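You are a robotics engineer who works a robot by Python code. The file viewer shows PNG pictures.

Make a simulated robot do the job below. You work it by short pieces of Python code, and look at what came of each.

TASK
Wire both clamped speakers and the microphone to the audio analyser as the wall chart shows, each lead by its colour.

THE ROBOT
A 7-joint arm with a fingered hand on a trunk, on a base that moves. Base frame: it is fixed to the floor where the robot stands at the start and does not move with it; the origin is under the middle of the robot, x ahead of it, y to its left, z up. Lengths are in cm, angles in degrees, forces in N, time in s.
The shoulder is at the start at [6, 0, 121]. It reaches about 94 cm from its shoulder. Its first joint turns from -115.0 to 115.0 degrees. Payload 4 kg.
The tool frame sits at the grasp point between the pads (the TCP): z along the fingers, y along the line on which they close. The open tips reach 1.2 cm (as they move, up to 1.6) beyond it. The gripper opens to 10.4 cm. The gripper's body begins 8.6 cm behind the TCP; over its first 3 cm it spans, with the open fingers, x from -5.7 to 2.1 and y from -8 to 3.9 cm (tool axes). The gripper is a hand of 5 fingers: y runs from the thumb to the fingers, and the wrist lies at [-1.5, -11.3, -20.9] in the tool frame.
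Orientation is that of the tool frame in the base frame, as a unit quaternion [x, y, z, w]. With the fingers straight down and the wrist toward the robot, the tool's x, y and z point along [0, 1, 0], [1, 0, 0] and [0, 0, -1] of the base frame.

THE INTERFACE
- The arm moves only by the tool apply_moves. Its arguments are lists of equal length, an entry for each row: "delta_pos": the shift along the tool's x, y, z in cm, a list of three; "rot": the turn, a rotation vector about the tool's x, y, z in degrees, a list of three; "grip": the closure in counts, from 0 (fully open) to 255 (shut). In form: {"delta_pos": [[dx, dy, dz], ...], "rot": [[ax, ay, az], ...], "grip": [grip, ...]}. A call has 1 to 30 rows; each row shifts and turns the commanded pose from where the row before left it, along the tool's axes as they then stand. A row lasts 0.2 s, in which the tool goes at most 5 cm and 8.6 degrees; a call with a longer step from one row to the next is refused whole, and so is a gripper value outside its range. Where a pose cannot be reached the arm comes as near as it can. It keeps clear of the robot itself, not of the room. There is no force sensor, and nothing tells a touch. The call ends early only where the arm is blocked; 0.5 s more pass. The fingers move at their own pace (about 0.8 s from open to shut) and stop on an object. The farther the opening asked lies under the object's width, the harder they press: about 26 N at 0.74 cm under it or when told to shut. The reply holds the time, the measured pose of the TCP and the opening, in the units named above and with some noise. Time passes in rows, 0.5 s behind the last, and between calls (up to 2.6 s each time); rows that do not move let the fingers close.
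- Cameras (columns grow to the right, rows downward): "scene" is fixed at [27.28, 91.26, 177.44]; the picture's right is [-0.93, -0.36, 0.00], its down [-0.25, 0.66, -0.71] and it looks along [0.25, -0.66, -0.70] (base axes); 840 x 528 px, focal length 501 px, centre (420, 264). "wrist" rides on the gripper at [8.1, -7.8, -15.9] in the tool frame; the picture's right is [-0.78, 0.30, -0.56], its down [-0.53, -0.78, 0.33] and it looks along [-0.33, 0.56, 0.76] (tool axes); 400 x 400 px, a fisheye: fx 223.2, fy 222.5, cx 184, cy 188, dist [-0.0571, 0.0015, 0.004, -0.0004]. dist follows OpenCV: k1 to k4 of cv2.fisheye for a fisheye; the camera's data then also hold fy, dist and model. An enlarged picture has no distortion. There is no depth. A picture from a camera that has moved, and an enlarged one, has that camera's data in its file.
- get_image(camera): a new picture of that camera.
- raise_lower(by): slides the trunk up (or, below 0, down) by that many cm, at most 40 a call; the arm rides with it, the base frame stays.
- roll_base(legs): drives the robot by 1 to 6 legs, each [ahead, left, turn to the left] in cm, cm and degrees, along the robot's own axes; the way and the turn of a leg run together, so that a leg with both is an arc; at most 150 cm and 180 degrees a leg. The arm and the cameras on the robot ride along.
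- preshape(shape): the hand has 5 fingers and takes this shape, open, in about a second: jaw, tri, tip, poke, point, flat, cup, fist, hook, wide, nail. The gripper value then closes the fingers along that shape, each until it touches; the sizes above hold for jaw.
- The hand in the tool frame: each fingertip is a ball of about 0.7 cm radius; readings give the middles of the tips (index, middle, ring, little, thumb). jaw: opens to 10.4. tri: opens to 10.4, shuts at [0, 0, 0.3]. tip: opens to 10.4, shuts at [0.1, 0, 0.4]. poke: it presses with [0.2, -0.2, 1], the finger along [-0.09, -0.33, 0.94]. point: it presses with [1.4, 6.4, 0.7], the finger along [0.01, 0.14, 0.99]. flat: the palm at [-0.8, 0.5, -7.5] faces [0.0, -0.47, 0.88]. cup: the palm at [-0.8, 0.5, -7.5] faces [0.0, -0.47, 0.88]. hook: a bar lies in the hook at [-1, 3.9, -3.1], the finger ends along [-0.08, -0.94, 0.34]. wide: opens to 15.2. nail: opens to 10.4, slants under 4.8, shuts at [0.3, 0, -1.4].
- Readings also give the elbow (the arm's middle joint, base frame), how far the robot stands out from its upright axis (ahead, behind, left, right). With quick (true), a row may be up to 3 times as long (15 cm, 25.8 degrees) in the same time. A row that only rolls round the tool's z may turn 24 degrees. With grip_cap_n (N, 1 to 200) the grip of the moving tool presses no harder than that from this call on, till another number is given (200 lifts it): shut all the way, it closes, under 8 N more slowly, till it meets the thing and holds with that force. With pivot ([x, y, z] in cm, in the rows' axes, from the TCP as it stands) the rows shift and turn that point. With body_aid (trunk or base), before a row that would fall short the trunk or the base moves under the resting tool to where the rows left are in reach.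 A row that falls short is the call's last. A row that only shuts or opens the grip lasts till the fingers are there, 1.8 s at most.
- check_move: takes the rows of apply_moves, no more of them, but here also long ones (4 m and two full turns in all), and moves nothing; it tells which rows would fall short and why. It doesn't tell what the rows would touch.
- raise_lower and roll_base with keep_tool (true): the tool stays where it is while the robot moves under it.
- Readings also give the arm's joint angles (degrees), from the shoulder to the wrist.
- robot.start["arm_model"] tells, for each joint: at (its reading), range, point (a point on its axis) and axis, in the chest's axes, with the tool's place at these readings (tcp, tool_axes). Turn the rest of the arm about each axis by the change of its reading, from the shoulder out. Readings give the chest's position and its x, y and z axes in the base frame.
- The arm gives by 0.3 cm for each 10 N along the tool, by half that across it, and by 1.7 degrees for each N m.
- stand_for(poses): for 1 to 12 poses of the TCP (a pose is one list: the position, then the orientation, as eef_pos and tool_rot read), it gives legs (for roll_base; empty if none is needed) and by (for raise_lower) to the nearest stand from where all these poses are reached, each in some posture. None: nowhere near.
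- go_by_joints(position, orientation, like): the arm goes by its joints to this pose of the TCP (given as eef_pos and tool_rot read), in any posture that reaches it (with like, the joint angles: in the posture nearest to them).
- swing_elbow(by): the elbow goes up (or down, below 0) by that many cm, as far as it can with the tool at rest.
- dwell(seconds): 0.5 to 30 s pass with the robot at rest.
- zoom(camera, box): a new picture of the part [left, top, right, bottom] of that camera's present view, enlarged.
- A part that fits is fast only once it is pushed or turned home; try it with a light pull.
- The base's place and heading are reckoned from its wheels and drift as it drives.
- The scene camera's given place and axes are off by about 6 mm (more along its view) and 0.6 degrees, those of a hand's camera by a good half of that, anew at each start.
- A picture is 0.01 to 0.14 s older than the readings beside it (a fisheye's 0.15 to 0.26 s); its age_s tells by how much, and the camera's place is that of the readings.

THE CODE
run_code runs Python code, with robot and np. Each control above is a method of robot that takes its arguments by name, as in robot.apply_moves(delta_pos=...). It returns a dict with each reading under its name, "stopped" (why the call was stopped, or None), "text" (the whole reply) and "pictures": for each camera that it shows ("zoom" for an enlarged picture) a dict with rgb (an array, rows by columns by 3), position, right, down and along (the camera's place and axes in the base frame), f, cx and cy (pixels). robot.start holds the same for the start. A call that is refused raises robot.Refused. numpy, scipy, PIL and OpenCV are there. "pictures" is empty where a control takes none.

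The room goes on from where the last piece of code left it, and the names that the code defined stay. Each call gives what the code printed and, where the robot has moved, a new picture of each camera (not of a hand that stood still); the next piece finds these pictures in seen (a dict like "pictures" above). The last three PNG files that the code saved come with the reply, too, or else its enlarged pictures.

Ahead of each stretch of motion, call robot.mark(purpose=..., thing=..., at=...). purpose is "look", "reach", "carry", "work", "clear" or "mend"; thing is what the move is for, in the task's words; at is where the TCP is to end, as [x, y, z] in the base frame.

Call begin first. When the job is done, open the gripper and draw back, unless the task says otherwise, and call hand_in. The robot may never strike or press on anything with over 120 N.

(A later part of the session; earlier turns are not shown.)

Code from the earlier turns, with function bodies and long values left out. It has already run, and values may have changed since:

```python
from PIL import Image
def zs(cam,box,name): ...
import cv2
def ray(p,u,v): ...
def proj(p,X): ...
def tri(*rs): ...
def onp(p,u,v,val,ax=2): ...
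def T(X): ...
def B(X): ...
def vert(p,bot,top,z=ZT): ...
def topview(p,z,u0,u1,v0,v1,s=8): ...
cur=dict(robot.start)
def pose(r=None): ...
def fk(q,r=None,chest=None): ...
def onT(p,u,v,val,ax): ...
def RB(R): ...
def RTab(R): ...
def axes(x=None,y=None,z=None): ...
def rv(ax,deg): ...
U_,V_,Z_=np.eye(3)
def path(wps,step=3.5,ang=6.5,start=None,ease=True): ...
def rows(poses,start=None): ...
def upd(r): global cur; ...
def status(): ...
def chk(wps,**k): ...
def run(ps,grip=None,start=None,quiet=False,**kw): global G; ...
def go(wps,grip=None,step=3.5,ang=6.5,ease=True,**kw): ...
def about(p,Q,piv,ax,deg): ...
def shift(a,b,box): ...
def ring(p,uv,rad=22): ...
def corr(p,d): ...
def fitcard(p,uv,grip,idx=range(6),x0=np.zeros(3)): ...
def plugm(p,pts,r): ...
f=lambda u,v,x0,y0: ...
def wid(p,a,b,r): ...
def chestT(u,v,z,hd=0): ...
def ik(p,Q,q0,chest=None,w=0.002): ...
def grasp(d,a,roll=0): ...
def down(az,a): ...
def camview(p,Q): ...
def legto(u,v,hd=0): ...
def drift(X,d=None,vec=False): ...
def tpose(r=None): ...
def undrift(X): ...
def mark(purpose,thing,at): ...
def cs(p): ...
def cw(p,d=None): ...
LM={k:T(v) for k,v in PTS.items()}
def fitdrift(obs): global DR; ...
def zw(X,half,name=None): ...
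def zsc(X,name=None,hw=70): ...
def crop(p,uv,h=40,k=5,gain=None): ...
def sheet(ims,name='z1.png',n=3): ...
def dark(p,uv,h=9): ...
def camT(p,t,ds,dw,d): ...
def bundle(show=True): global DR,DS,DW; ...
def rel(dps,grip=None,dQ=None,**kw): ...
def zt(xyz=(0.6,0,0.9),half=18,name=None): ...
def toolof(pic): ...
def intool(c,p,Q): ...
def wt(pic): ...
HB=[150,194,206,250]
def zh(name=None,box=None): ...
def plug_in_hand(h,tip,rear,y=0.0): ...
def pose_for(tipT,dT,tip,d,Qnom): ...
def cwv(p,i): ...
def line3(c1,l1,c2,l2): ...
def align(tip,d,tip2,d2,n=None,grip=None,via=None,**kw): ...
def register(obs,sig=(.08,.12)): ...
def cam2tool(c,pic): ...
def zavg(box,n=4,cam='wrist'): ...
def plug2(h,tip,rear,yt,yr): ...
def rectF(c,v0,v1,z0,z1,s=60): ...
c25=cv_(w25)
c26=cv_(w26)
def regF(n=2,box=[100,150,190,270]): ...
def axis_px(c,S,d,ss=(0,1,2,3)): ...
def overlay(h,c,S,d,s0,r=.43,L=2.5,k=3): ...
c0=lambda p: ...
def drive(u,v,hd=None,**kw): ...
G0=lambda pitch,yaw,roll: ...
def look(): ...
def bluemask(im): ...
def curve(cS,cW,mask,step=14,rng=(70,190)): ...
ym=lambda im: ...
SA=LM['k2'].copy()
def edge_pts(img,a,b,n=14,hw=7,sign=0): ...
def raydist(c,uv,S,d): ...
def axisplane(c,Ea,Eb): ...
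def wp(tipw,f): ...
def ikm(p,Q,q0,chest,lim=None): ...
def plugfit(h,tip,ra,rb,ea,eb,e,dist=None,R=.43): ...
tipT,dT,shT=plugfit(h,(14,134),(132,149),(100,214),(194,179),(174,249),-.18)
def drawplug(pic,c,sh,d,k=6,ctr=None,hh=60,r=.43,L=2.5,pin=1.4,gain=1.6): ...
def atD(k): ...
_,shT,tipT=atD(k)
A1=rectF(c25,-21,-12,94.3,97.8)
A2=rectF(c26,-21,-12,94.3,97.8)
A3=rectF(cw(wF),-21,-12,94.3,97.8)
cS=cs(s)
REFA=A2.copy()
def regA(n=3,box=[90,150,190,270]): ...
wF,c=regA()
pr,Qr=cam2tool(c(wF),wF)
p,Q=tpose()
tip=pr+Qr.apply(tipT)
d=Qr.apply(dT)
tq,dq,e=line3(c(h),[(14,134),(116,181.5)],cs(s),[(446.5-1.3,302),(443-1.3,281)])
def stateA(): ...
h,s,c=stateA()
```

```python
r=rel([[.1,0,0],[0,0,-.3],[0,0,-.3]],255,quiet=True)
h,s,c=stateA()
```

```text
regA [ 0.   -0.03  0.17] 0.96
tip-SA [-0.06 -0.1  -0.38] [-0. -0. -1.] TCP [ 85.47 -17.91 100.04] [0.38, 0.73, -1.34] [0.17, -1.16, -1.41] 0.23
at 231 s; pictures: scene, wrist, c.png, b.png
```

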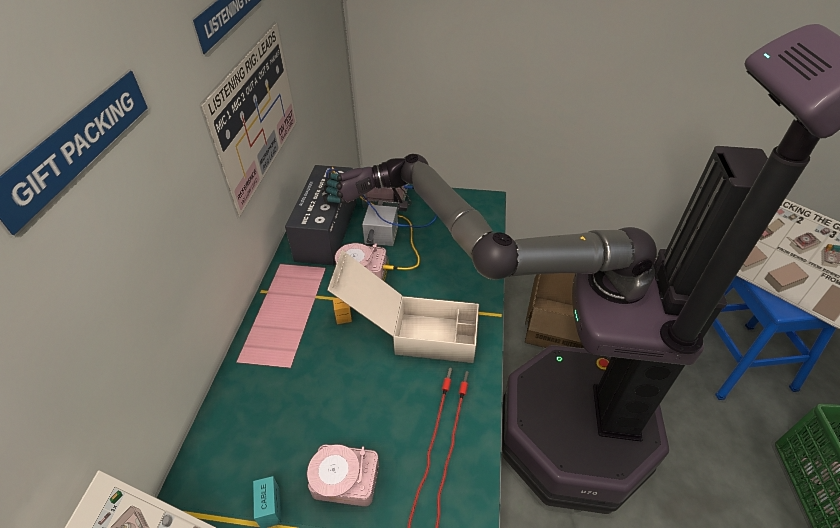

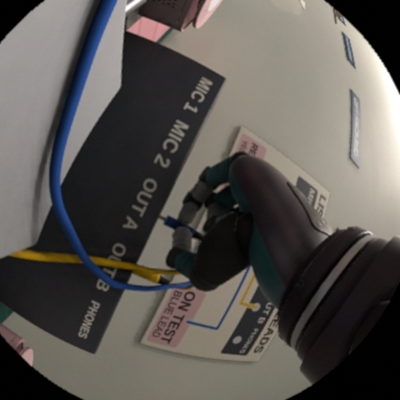

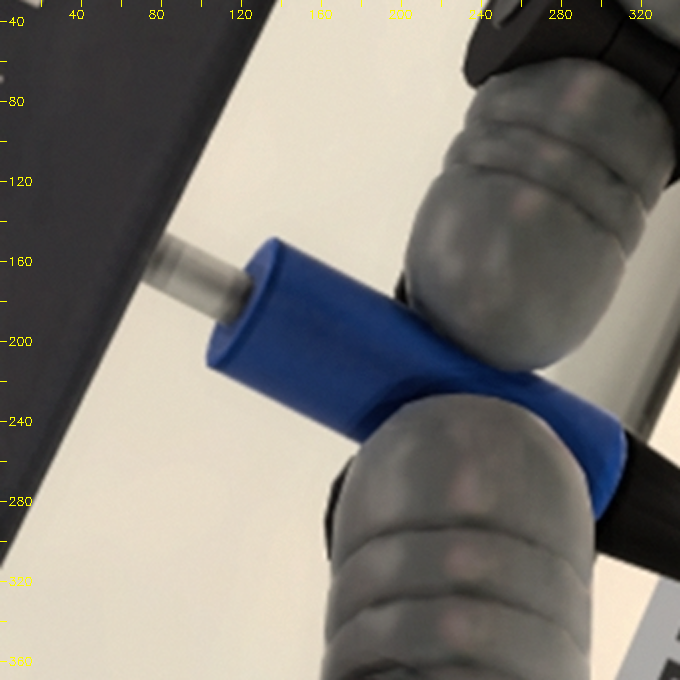

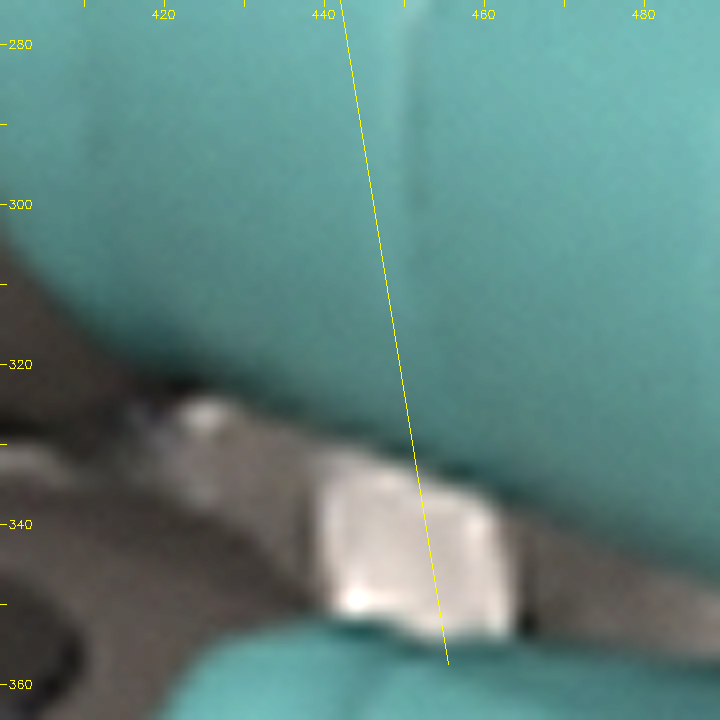

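```python
p0=tpose()[0]
r=rel([[0,.1,-.15],[0,0,-.3],[0,0,-.25]],255,quiet=True,grip_cap_n=16); print(tpose()[0]-p0)
h,s,c=stateA()
Image.fromarray(overlay(h,c(h),SA,Z_,.4,r=.44,k=2)).save('c.png')
```

```text
[-0.12  0.13 -0.47]
regA [0.   0.1  0.37] 0.96
tip-SA [-0.09  0.08 -0.78] [-0. -0. -1.] TCP [ 85.35 -17.79  99.57] [0.38, 0.73, -1.34] [0.12, -1.0, -1.46] 0.08
at 232 s; pictures: scene, wrist, b.png, c.png
```

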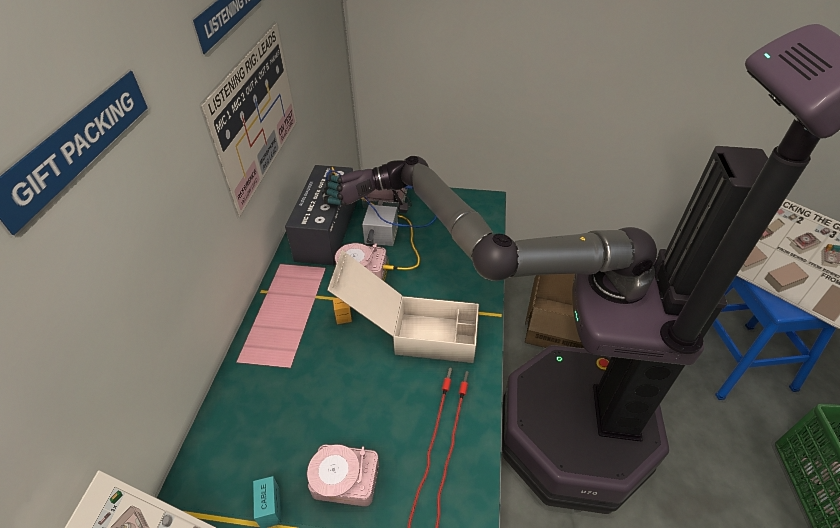

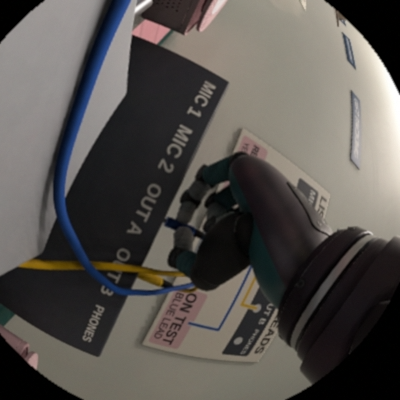

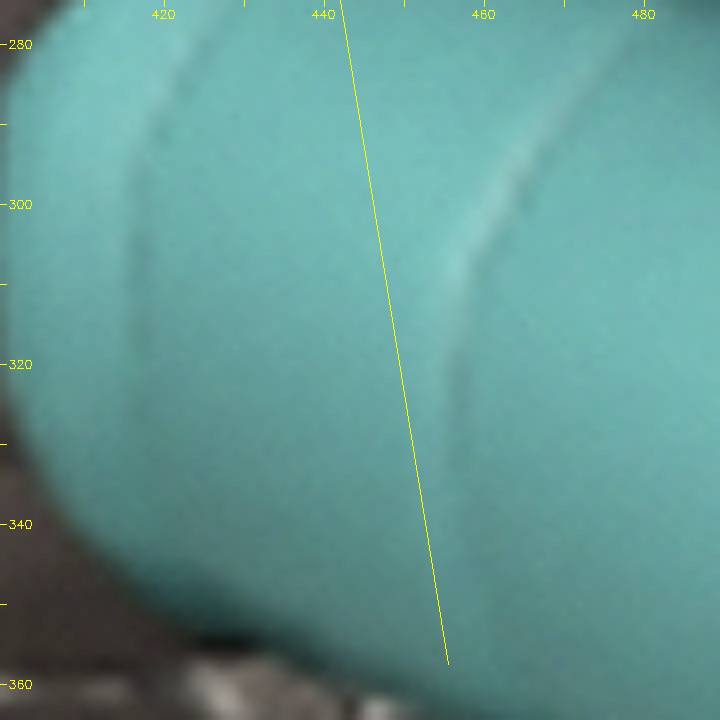

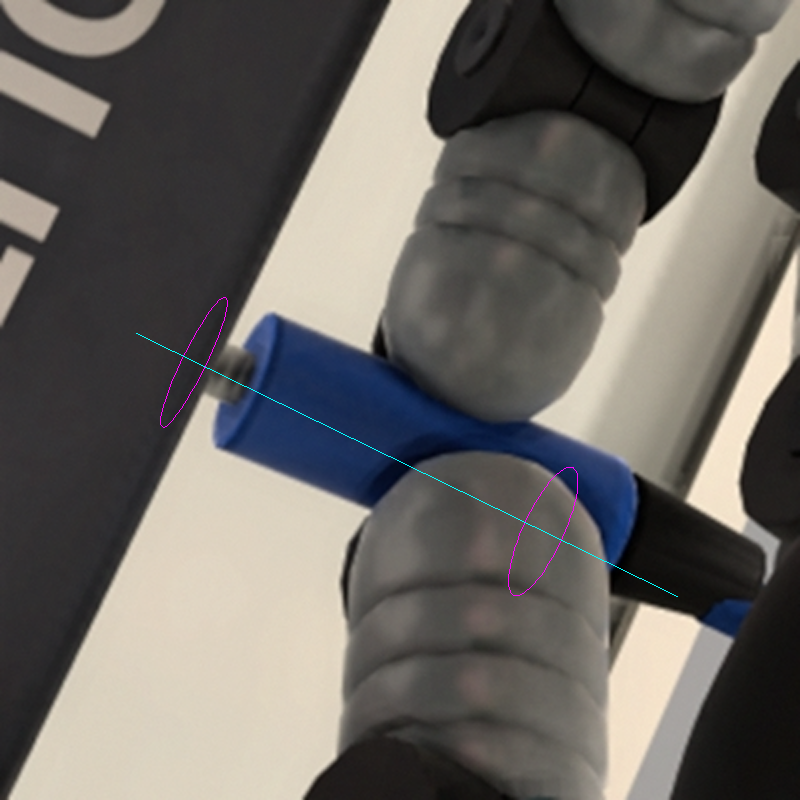

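```python
h=zavg(HB,8); Image.fromarray(crop(h,(122,190),50,8,gain=1.6)).save('b.png')
cc=c(h); rs=ray(cc,122,190)[1]; print('upright e',-rs[2], rs)
s=zavg([316,182,340,197],6,'scene'); Image.fromarray(crop(s,(445,340),70,5,2.)).save('a.png')
```

```text
upright e -0.18396797146377167 [0.98 0.03 0.18]
at 232 s; pictures: b.png, a.png
```

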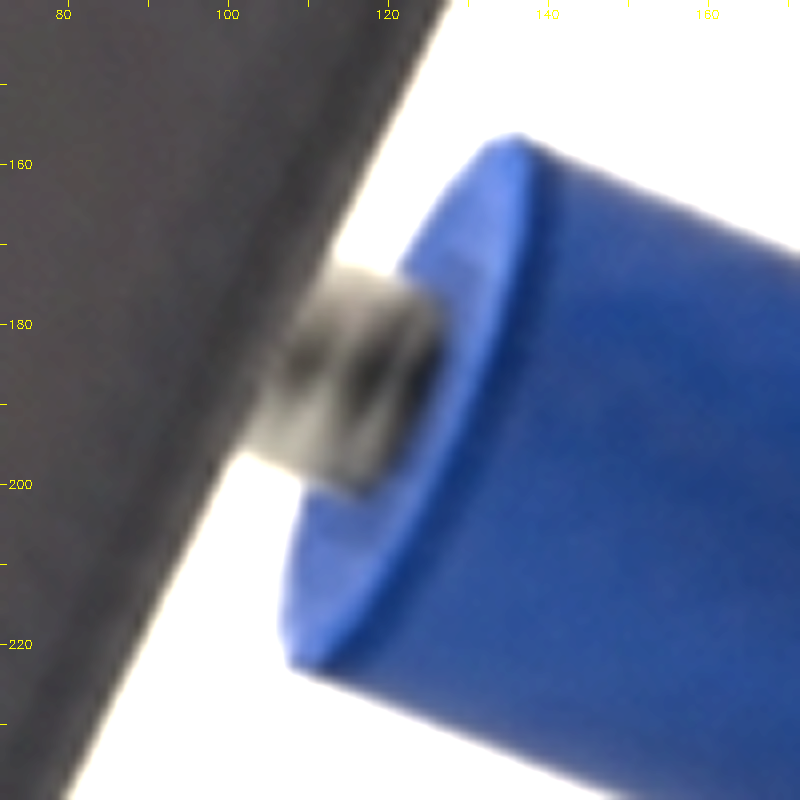

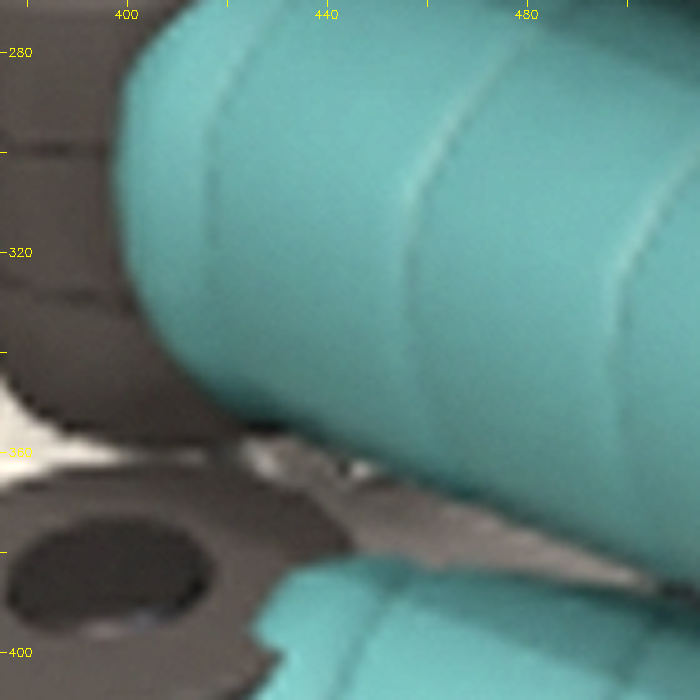

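```python
p0=tpose()[0]
r=rel([[-.02,-.14,0],[0,-.05,-.2]],255,quiet=True); print(tpose()[0]-p0)
def stateA2(s0=.4):
    wF,c=regA(2); h=zavg(HB,5)
    pr,Qr=cam2tool(c(wF),wF); tip=pr+Qr.apply(tipT); print('tip-SA',tip-SA,'TCP',tpose()[0],cur['fingertips'][0],cur['fingertips'][4],cur['opening'])
    Image.fromarray(overlay(h,c(h),SA,Z_,s0,r=.44,k=2)).save('c.png'); return h,c
h,c=stateA2()
```

```text
[ 0.15  0.04 -0.12]
regA [0.   0.17 0.18] 0.99
tip-SA [ 0.03 -0.01 -0.99] TCP [ 85.5  -17.74  99.45] [0.38, 0.81, -1.21] [0.12, -1.0, -1.46] 0.04
at 233 s; pictures: scene, wrist, c.png
```

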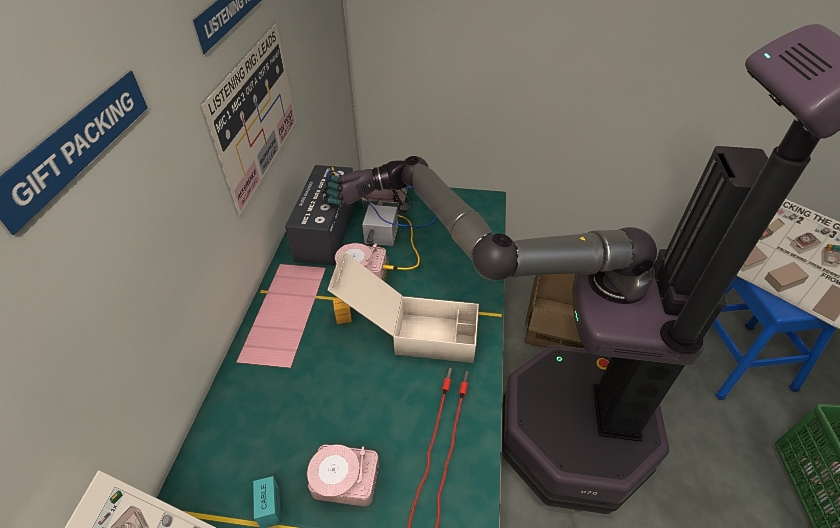

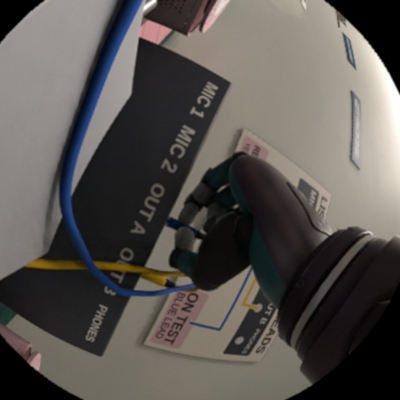

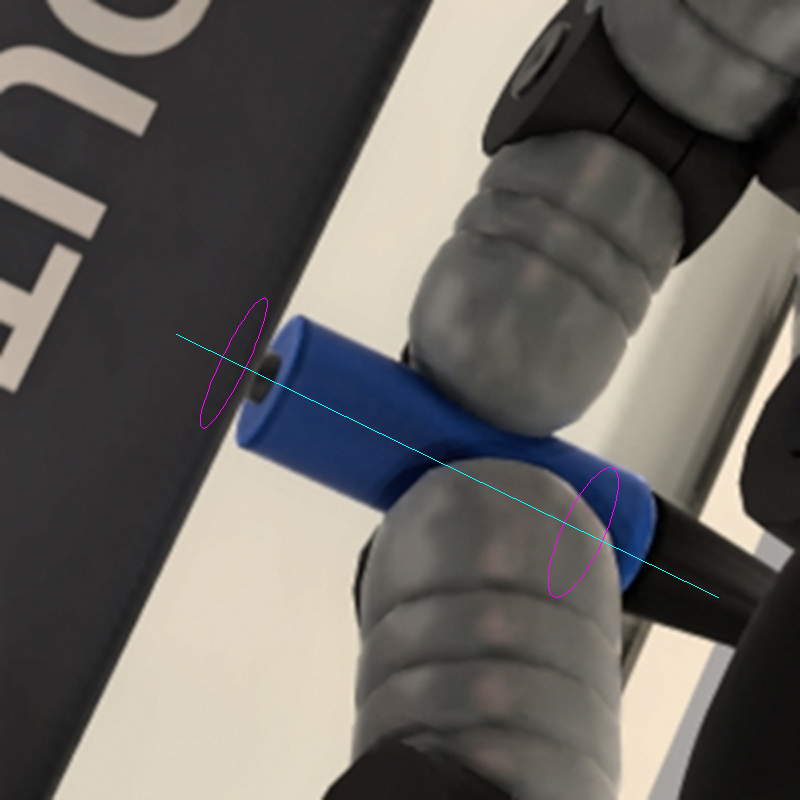

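```python
p0=tpose()[0]
r=rel([[-.08,0,-.1],[-.02,-.02,-.2]],255,quiet=True); print(tpose()[0]-p0)
h,c=stateA2(); Image.fromarray(crop(h,(140,192),50,8,gain=1.6)).save('b.png')
```

```text
[-0.19 -0.19 -0.23]
regA [0.   0.07 0.  ] 0.96
tip-SA [-0.19 -0.11 -1.18] TCP [ 85.31 -17.93  99.22] [0.38, 0.81, -1.21] [0.12, -1.0, -1.46] 0.03
at 234 s; pictures: scene, wrist, c.png, b.png
```

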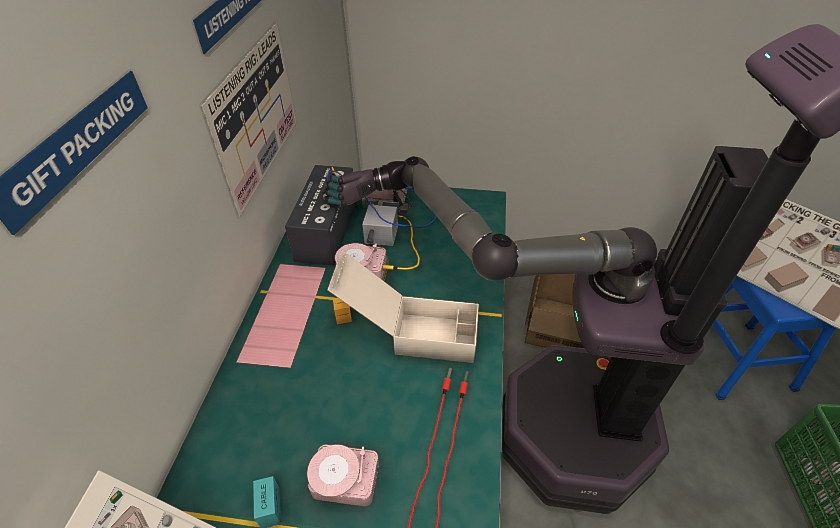

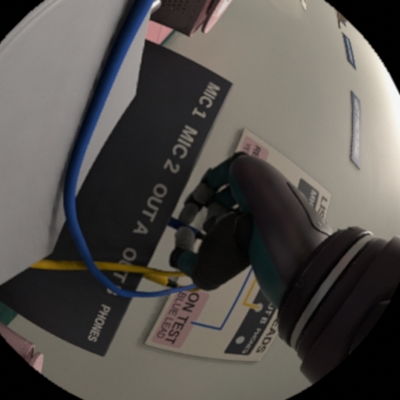

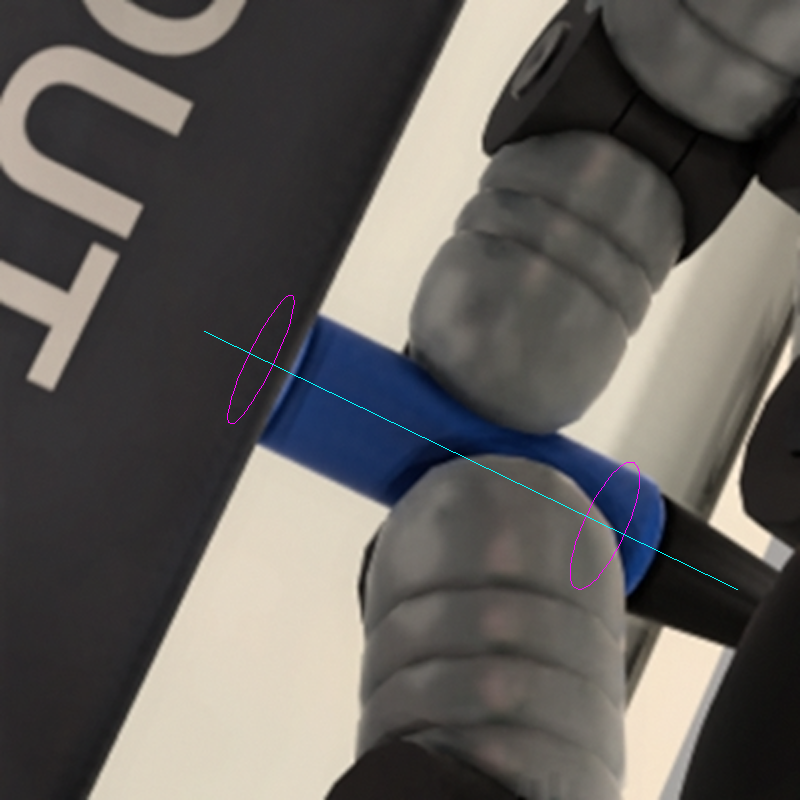

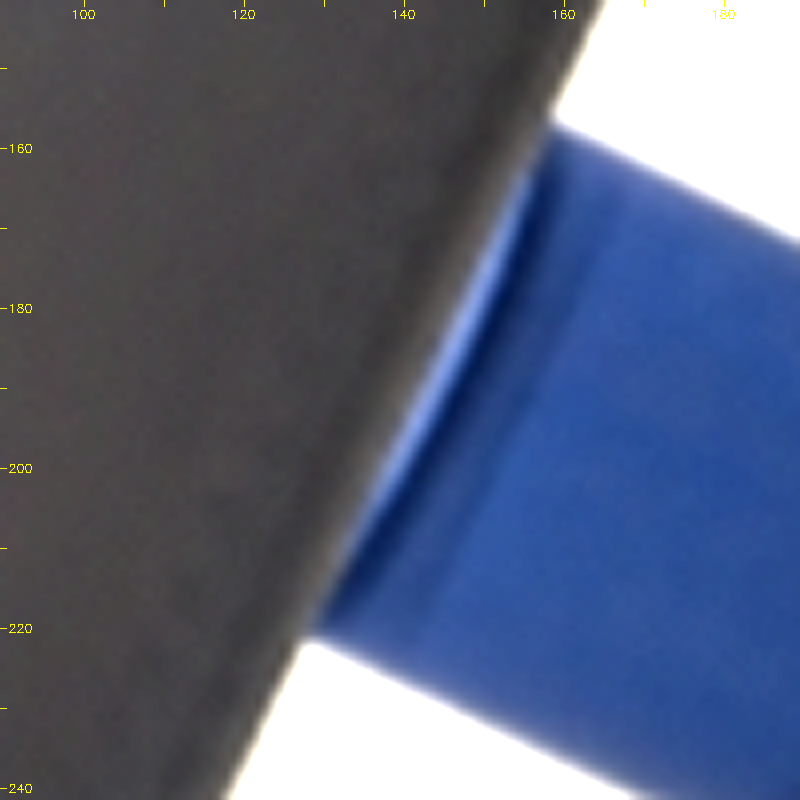

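```python
p,Q=tpose(); hp=Q.apply([0,0,1]); hp[2]=0; hp/=np.linalg.norm(hp); print(hp)
mark('work','blue lead plug into OUT A',p+.45*hp+[0,0,.5])
r=rel([[0,0,.25]],255,quiet=True)
r=rel([[0,0,0]],218,quiet=True)
r=rel([hp*.22+[0,.03,.25],hp*.23+[0,.02,.2]],218,quiet=True)
h,c=stateA2(.55)
p,Q=tpose(); ft=np.array(cur['fingertips']); wF,c=regA(2); pr,Qr=cam2tool(c(wF),wF); bc=pr+Qr.apply((ft[0]+ft[4])/2); print('balls-SA',bc-SA,(SA-bc)@hp)
```

```text
[ 0.93 -0.38  0.  ]
regA [0.   0.05 0.02] 0.99
tip-SA [ 0.45 -0.32 -1.01] TCP [ 85.77 -18.05  99.54] [0.26, 1.43, -1.36] [0.3, -1.54, -1.53] 1.57
regA [0.   0.05 0.02] 0.99
balls-SA [ 0.12 -0.02  2.02] -0.1245322638191476
at 237 s; pictures: scene, wrist, c.png
```

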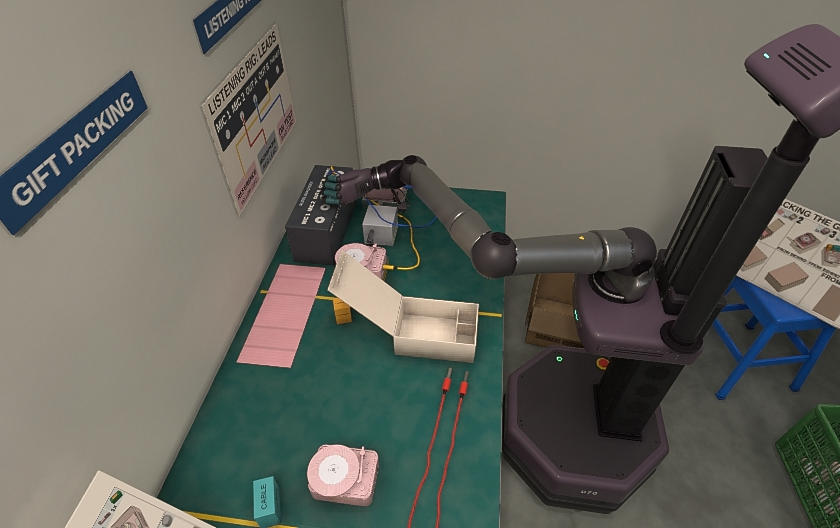

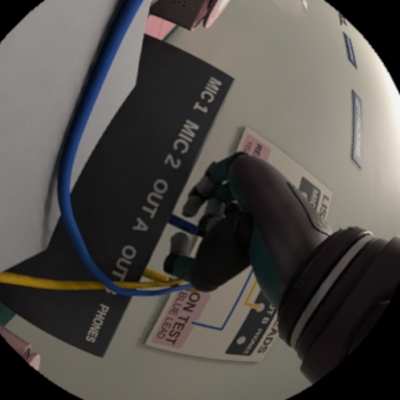

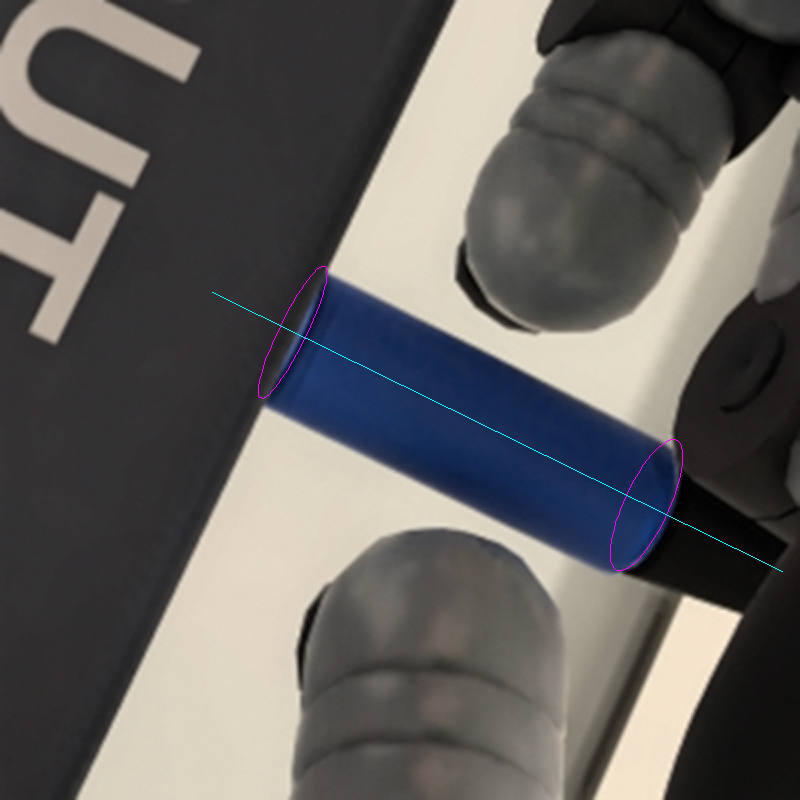

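```python
r=rel([[-.03,0,.35]],218,quiet=True)
r=rel([[0,0,0]],255,quiet=True,grip_cap_n=18)
h,c=stateA2(.55)
```

```text
regA [ 0.   -0.07  0.15] 0.98
tip-SA [ 0.34 -0.34 -0.67] TCP [ 85.72 -18.23  99.88] [0.35, 0.68, -1.37] [0.27, -1.09, -1.54] 0.48
at 239 s; pictures: scene, wrist, c.png
```

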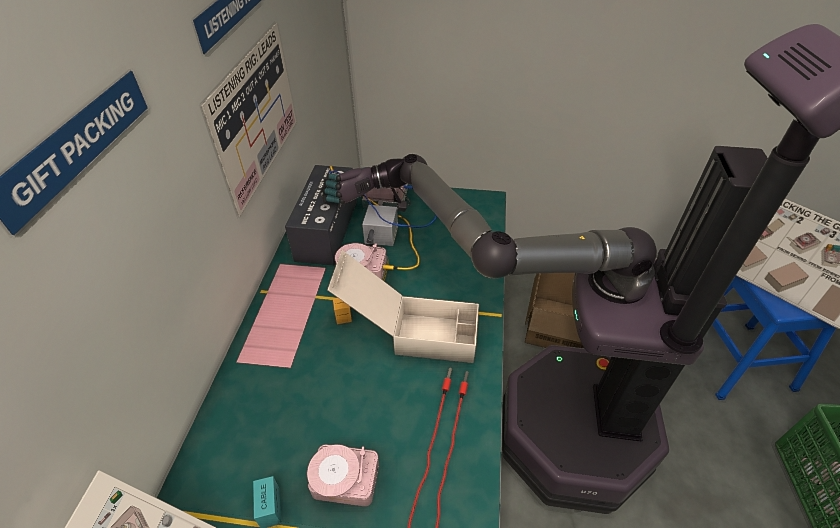

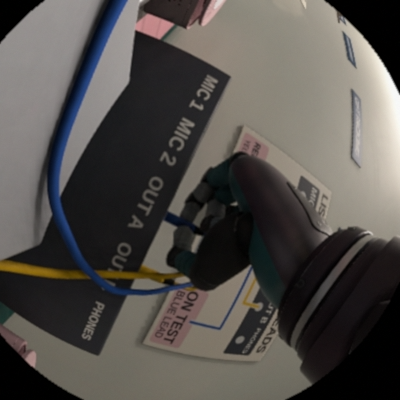

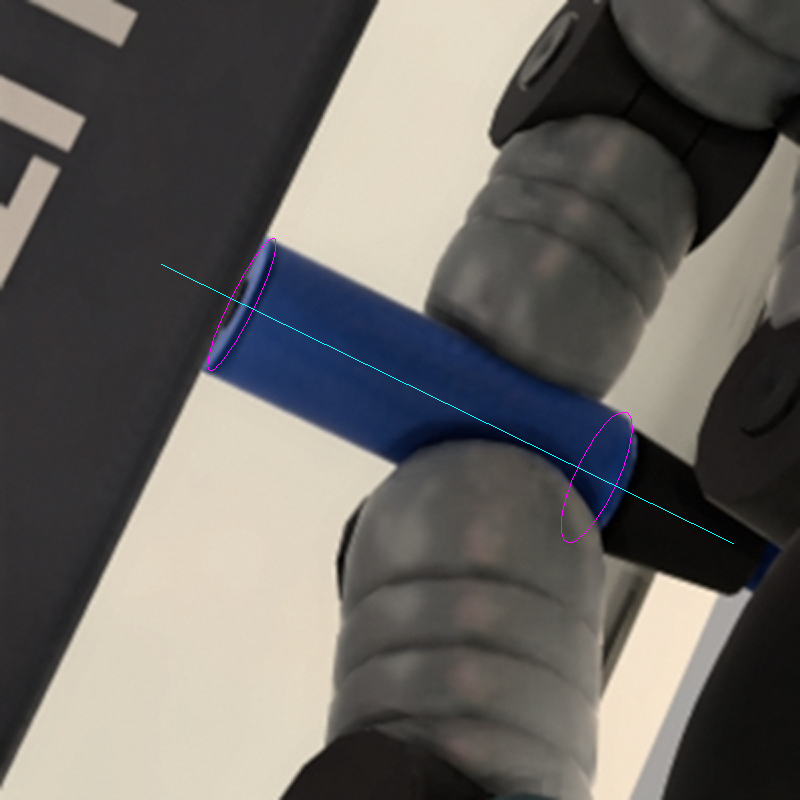

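```python
p0=tpose()[0]
r=rel([[0,0,-.25],[0,0,-.25],[0,0,-.2]],255,quiet=True); print(tpose()[0]-p0)
h,c=stateA2(.3)
```

```text
[-0.18  0.28 -0.28]
regA [ 0.   -0.07  0.22] 0.97
tip-SA [ 0.23 -0.24 -0.87] TCP [ 85.54 -17.95  99.6 ] [0.33, 0.83, -1.38] [0.19, -1.02, -1.6] 0.33
at 240 s; pictures: scene, wrist, c.png
```

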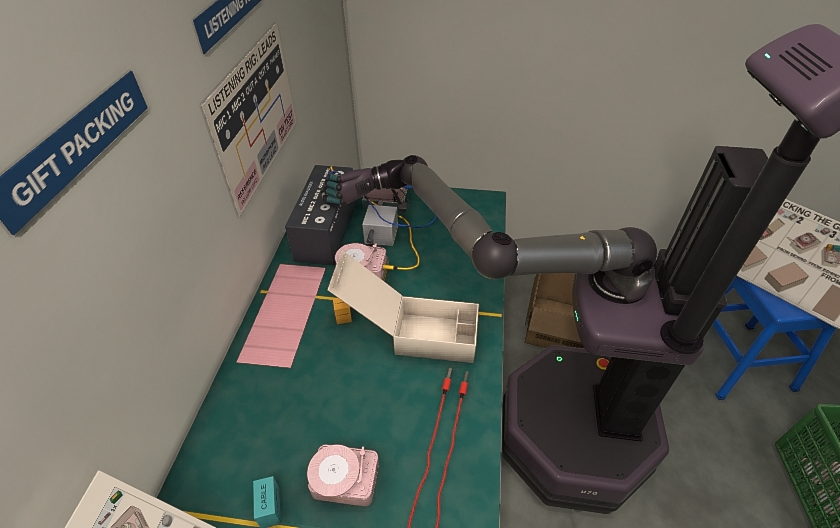

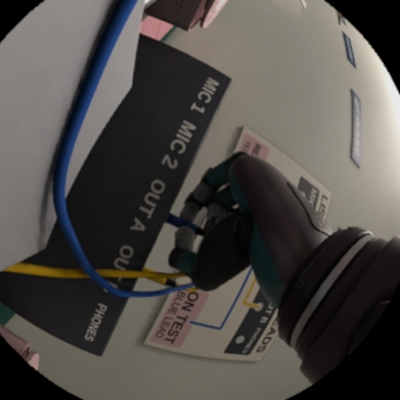

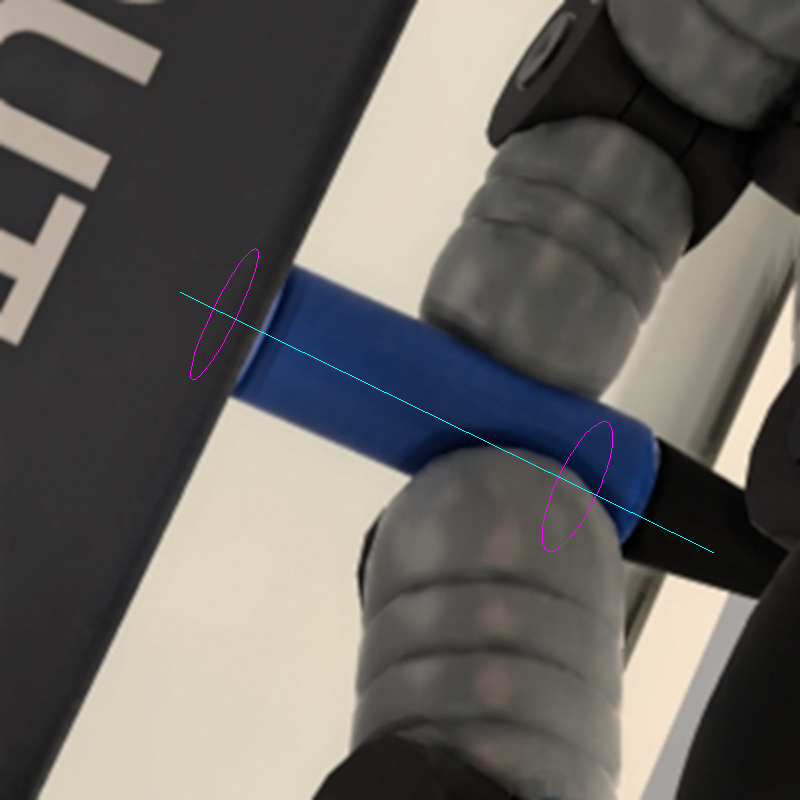

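```python
p0=tpose()[0]
r=rel([[.06,-.1,0],[.06,-.1,-.1]],255,quiet=True); print(tpose()[0]-p0)
h,c=stateA2(.3)
```

```text
[ 0.24 -0.18  0.03]
regA [ 0.    0.17 -0.03] 0.98
tip-SA [ 0.42 -0.23 -0.86] TCP [ 85.78 -18.13  99.63] [0.33, 0.83, -1.38] [0.19, -1.02, -1.6] 0.34
at 241 s; pictures: scene, wrist, c.png
```

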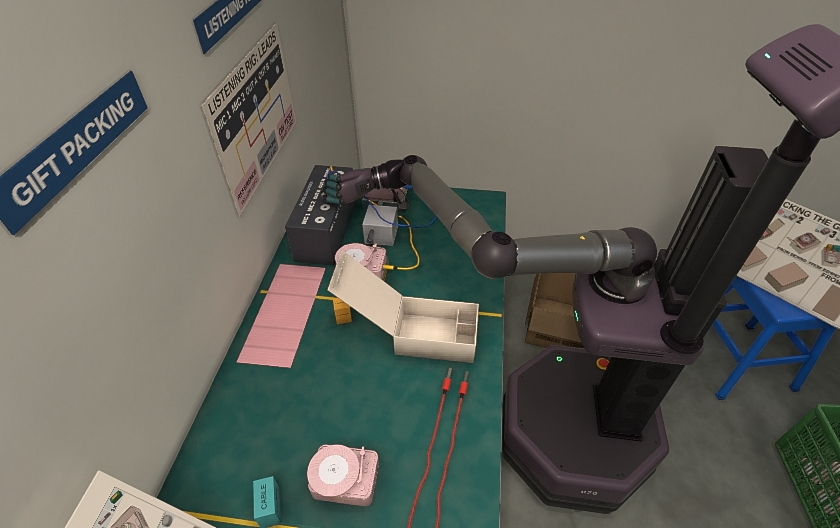

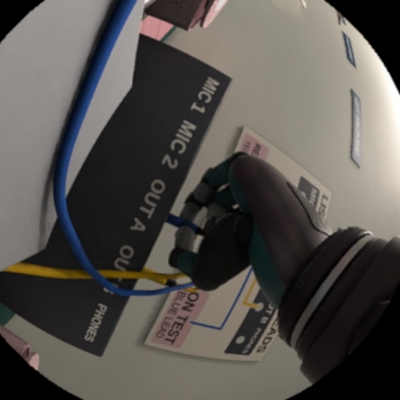

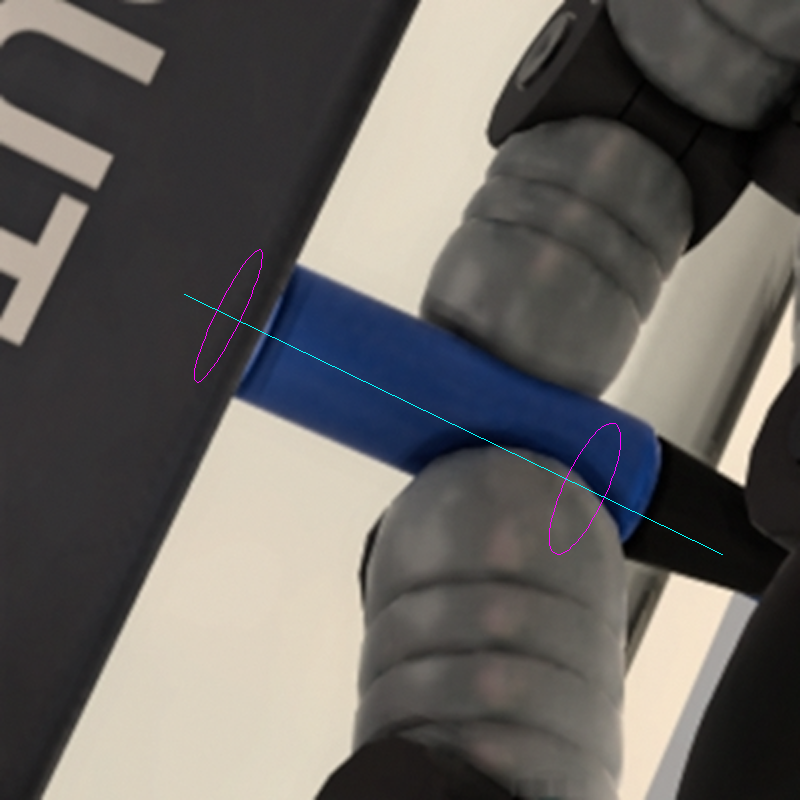

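```python
hprev=h
r=rel([[-.02,-.1,0],[-.02,-.1,0]],255,quiet=True)
h,c=stateA2(.3); print(shift(hprev,h,(10,20,90,110)))
```

```text
regA [0.   0.03 0.07] 0.99
tip-SA [ 0.58 -0.34 -0.93] TCP [ 85.79 -18.34  99.61] [0.33, 0.83, -1.38] [0.19, -1.02, -1.6] 0.33
(np.int64(13), np.int64(-8), np.float32(0.99667716))
at 241 s; pictures: scene, wrist, c.png
```

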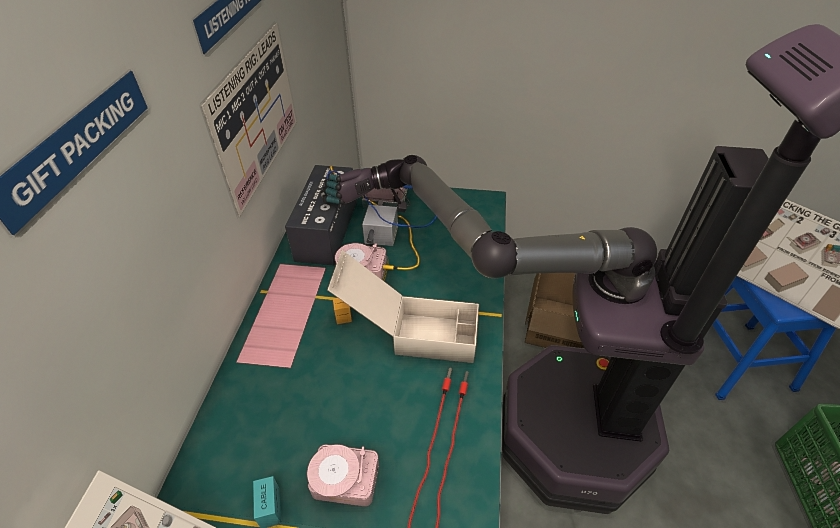

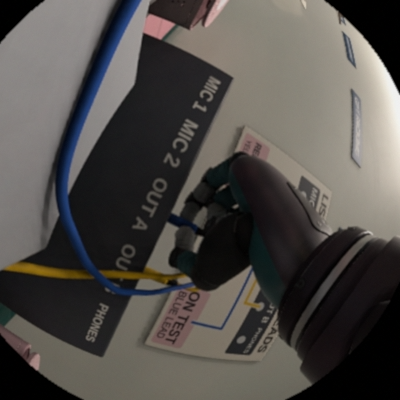

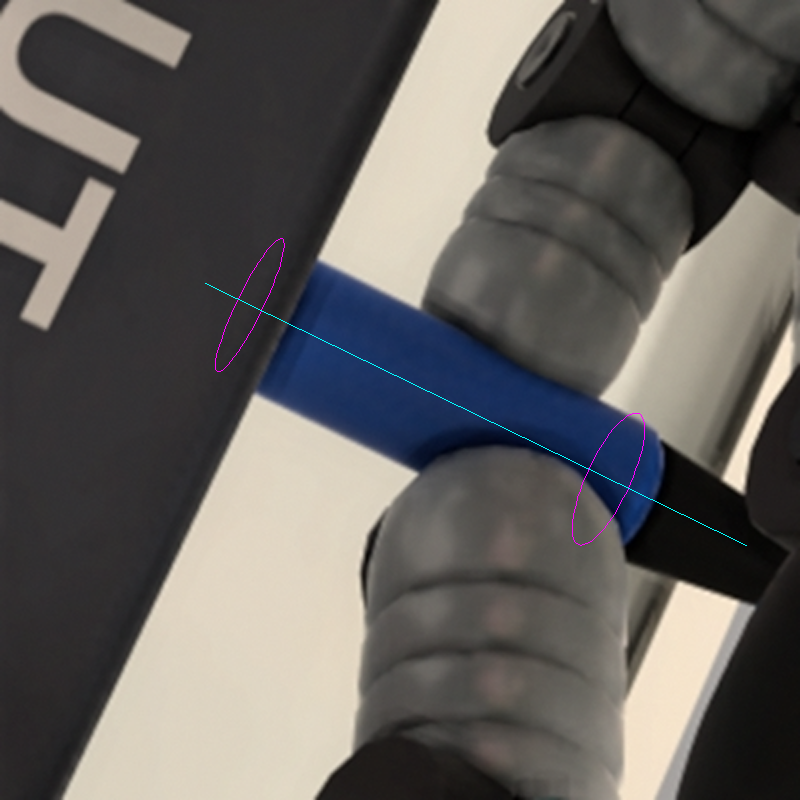

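```python
hprev=h
r=rel([[.01,-.07,-.15],[.01,-.07,-.15]],255,quiet=True)
h,c=stateA2(.15); print(shift(hprev,h,(10,20,90,110)))
```

```text
regA [0.   0.08 0.07] 0.98
tip-SA [ 0.42 -0.47 -1.32] TCP [ 85.97 -18.27  99.09] [0.33, 0.83, -1.38] [0.09, -0.99, -1.65] 0.37
(np.int64(39), np.int64(5), np.float32(0.99457514))
at 242 s; pictures: scene, wrist, c.png
```

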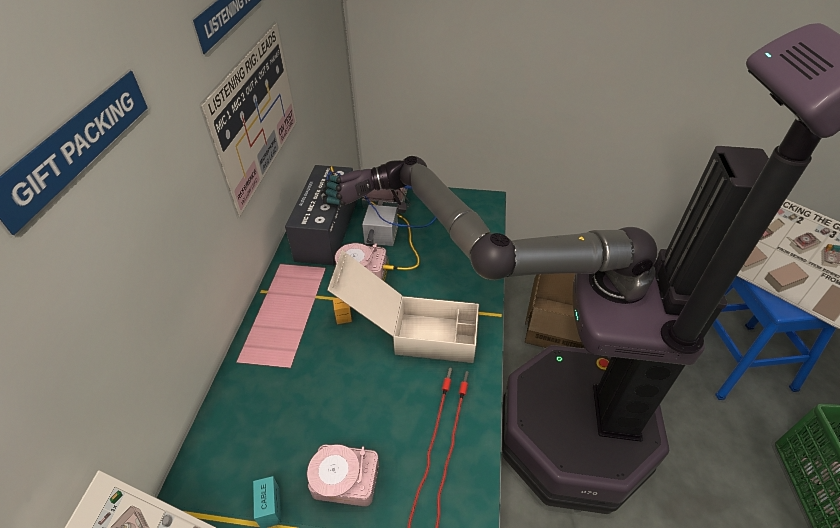

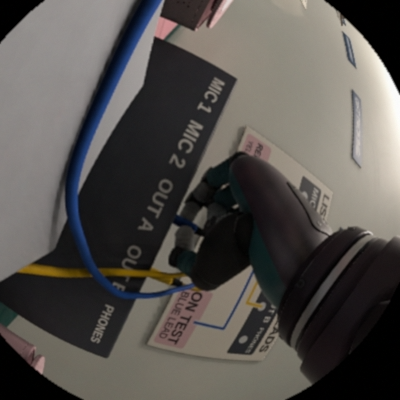

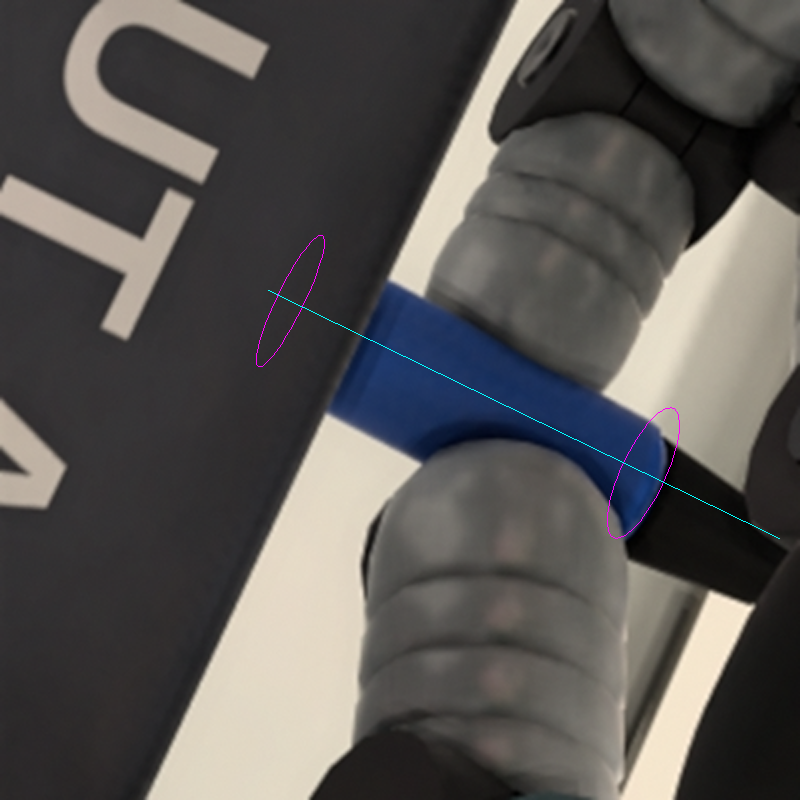

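```python
hprev=h
r=rel([[-.02,0,-.2]],255,quiet=True)
h,c=stateA2(0); print(shift(hprev,h,(10,20,90,110)))
```

```text
regA [0.   0.08 0.1 ] 0.98
tip-SA [ 0.39 -0.49 -1.31] TCP [ 85.94 -18.28  99.07] [0.33, 0.83, -1.38] [0.13, -0.85, -1.77] 0.37
(np.int64(0), np.int64(-1), np.float32(0.99781716))
at 243 s; pictures: scene, wrist, c.png
```

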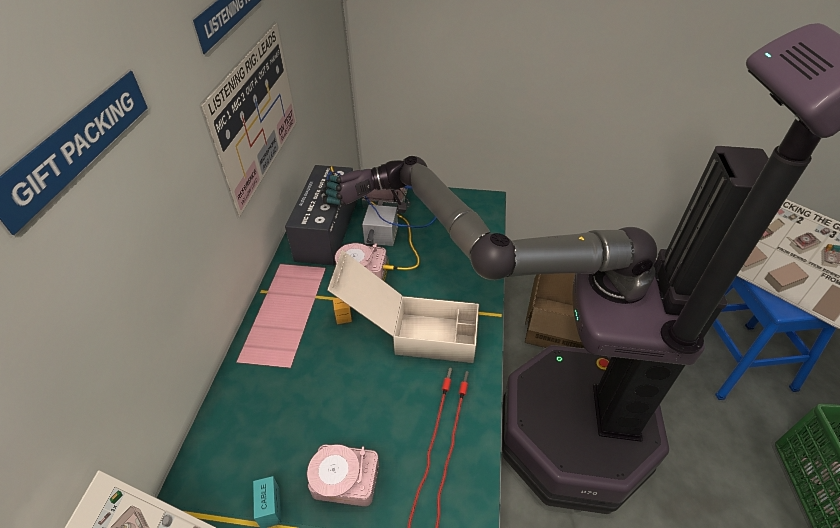

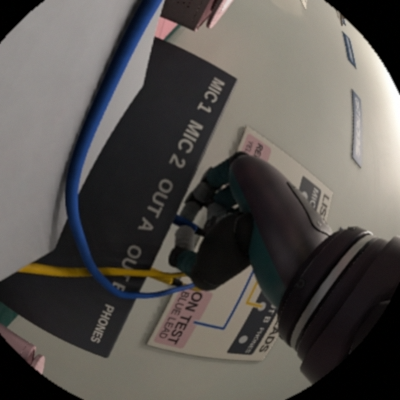

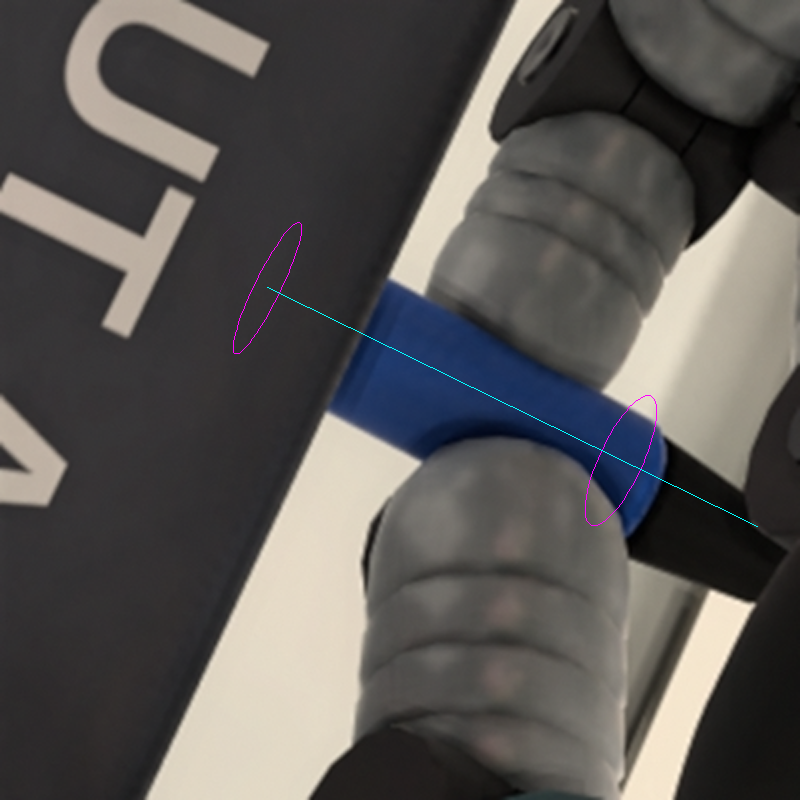

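```python
hprev=h
r=rel([[-.03,.16,0],[0,0,0]],255,quiet=True)
h,c=stateA2(0); print(shift(hprev,h,(10,20,90,110)))
wy=zavg([110,240,190,320],4); cy=c(wy)
Image.fromarray(overlay(wy,cy,LM['k3'],Z_,0,r=.44,k=2)).save('b.png')
```

```text
regA [ 0.   -0.05  0.07] 0.97
tip-SA [ 0.38 -0.49 -1.4 ] TCP [ 85.8  -18.2   99.09] [0.33, 0.83, -1.38] [0.13, -0.85, -1.77] 0.37
(np.int64(6), np.int64(2), np.float32(0.9974329))
at 243 s; pictures: scene, wrist, c.png, b.png
```

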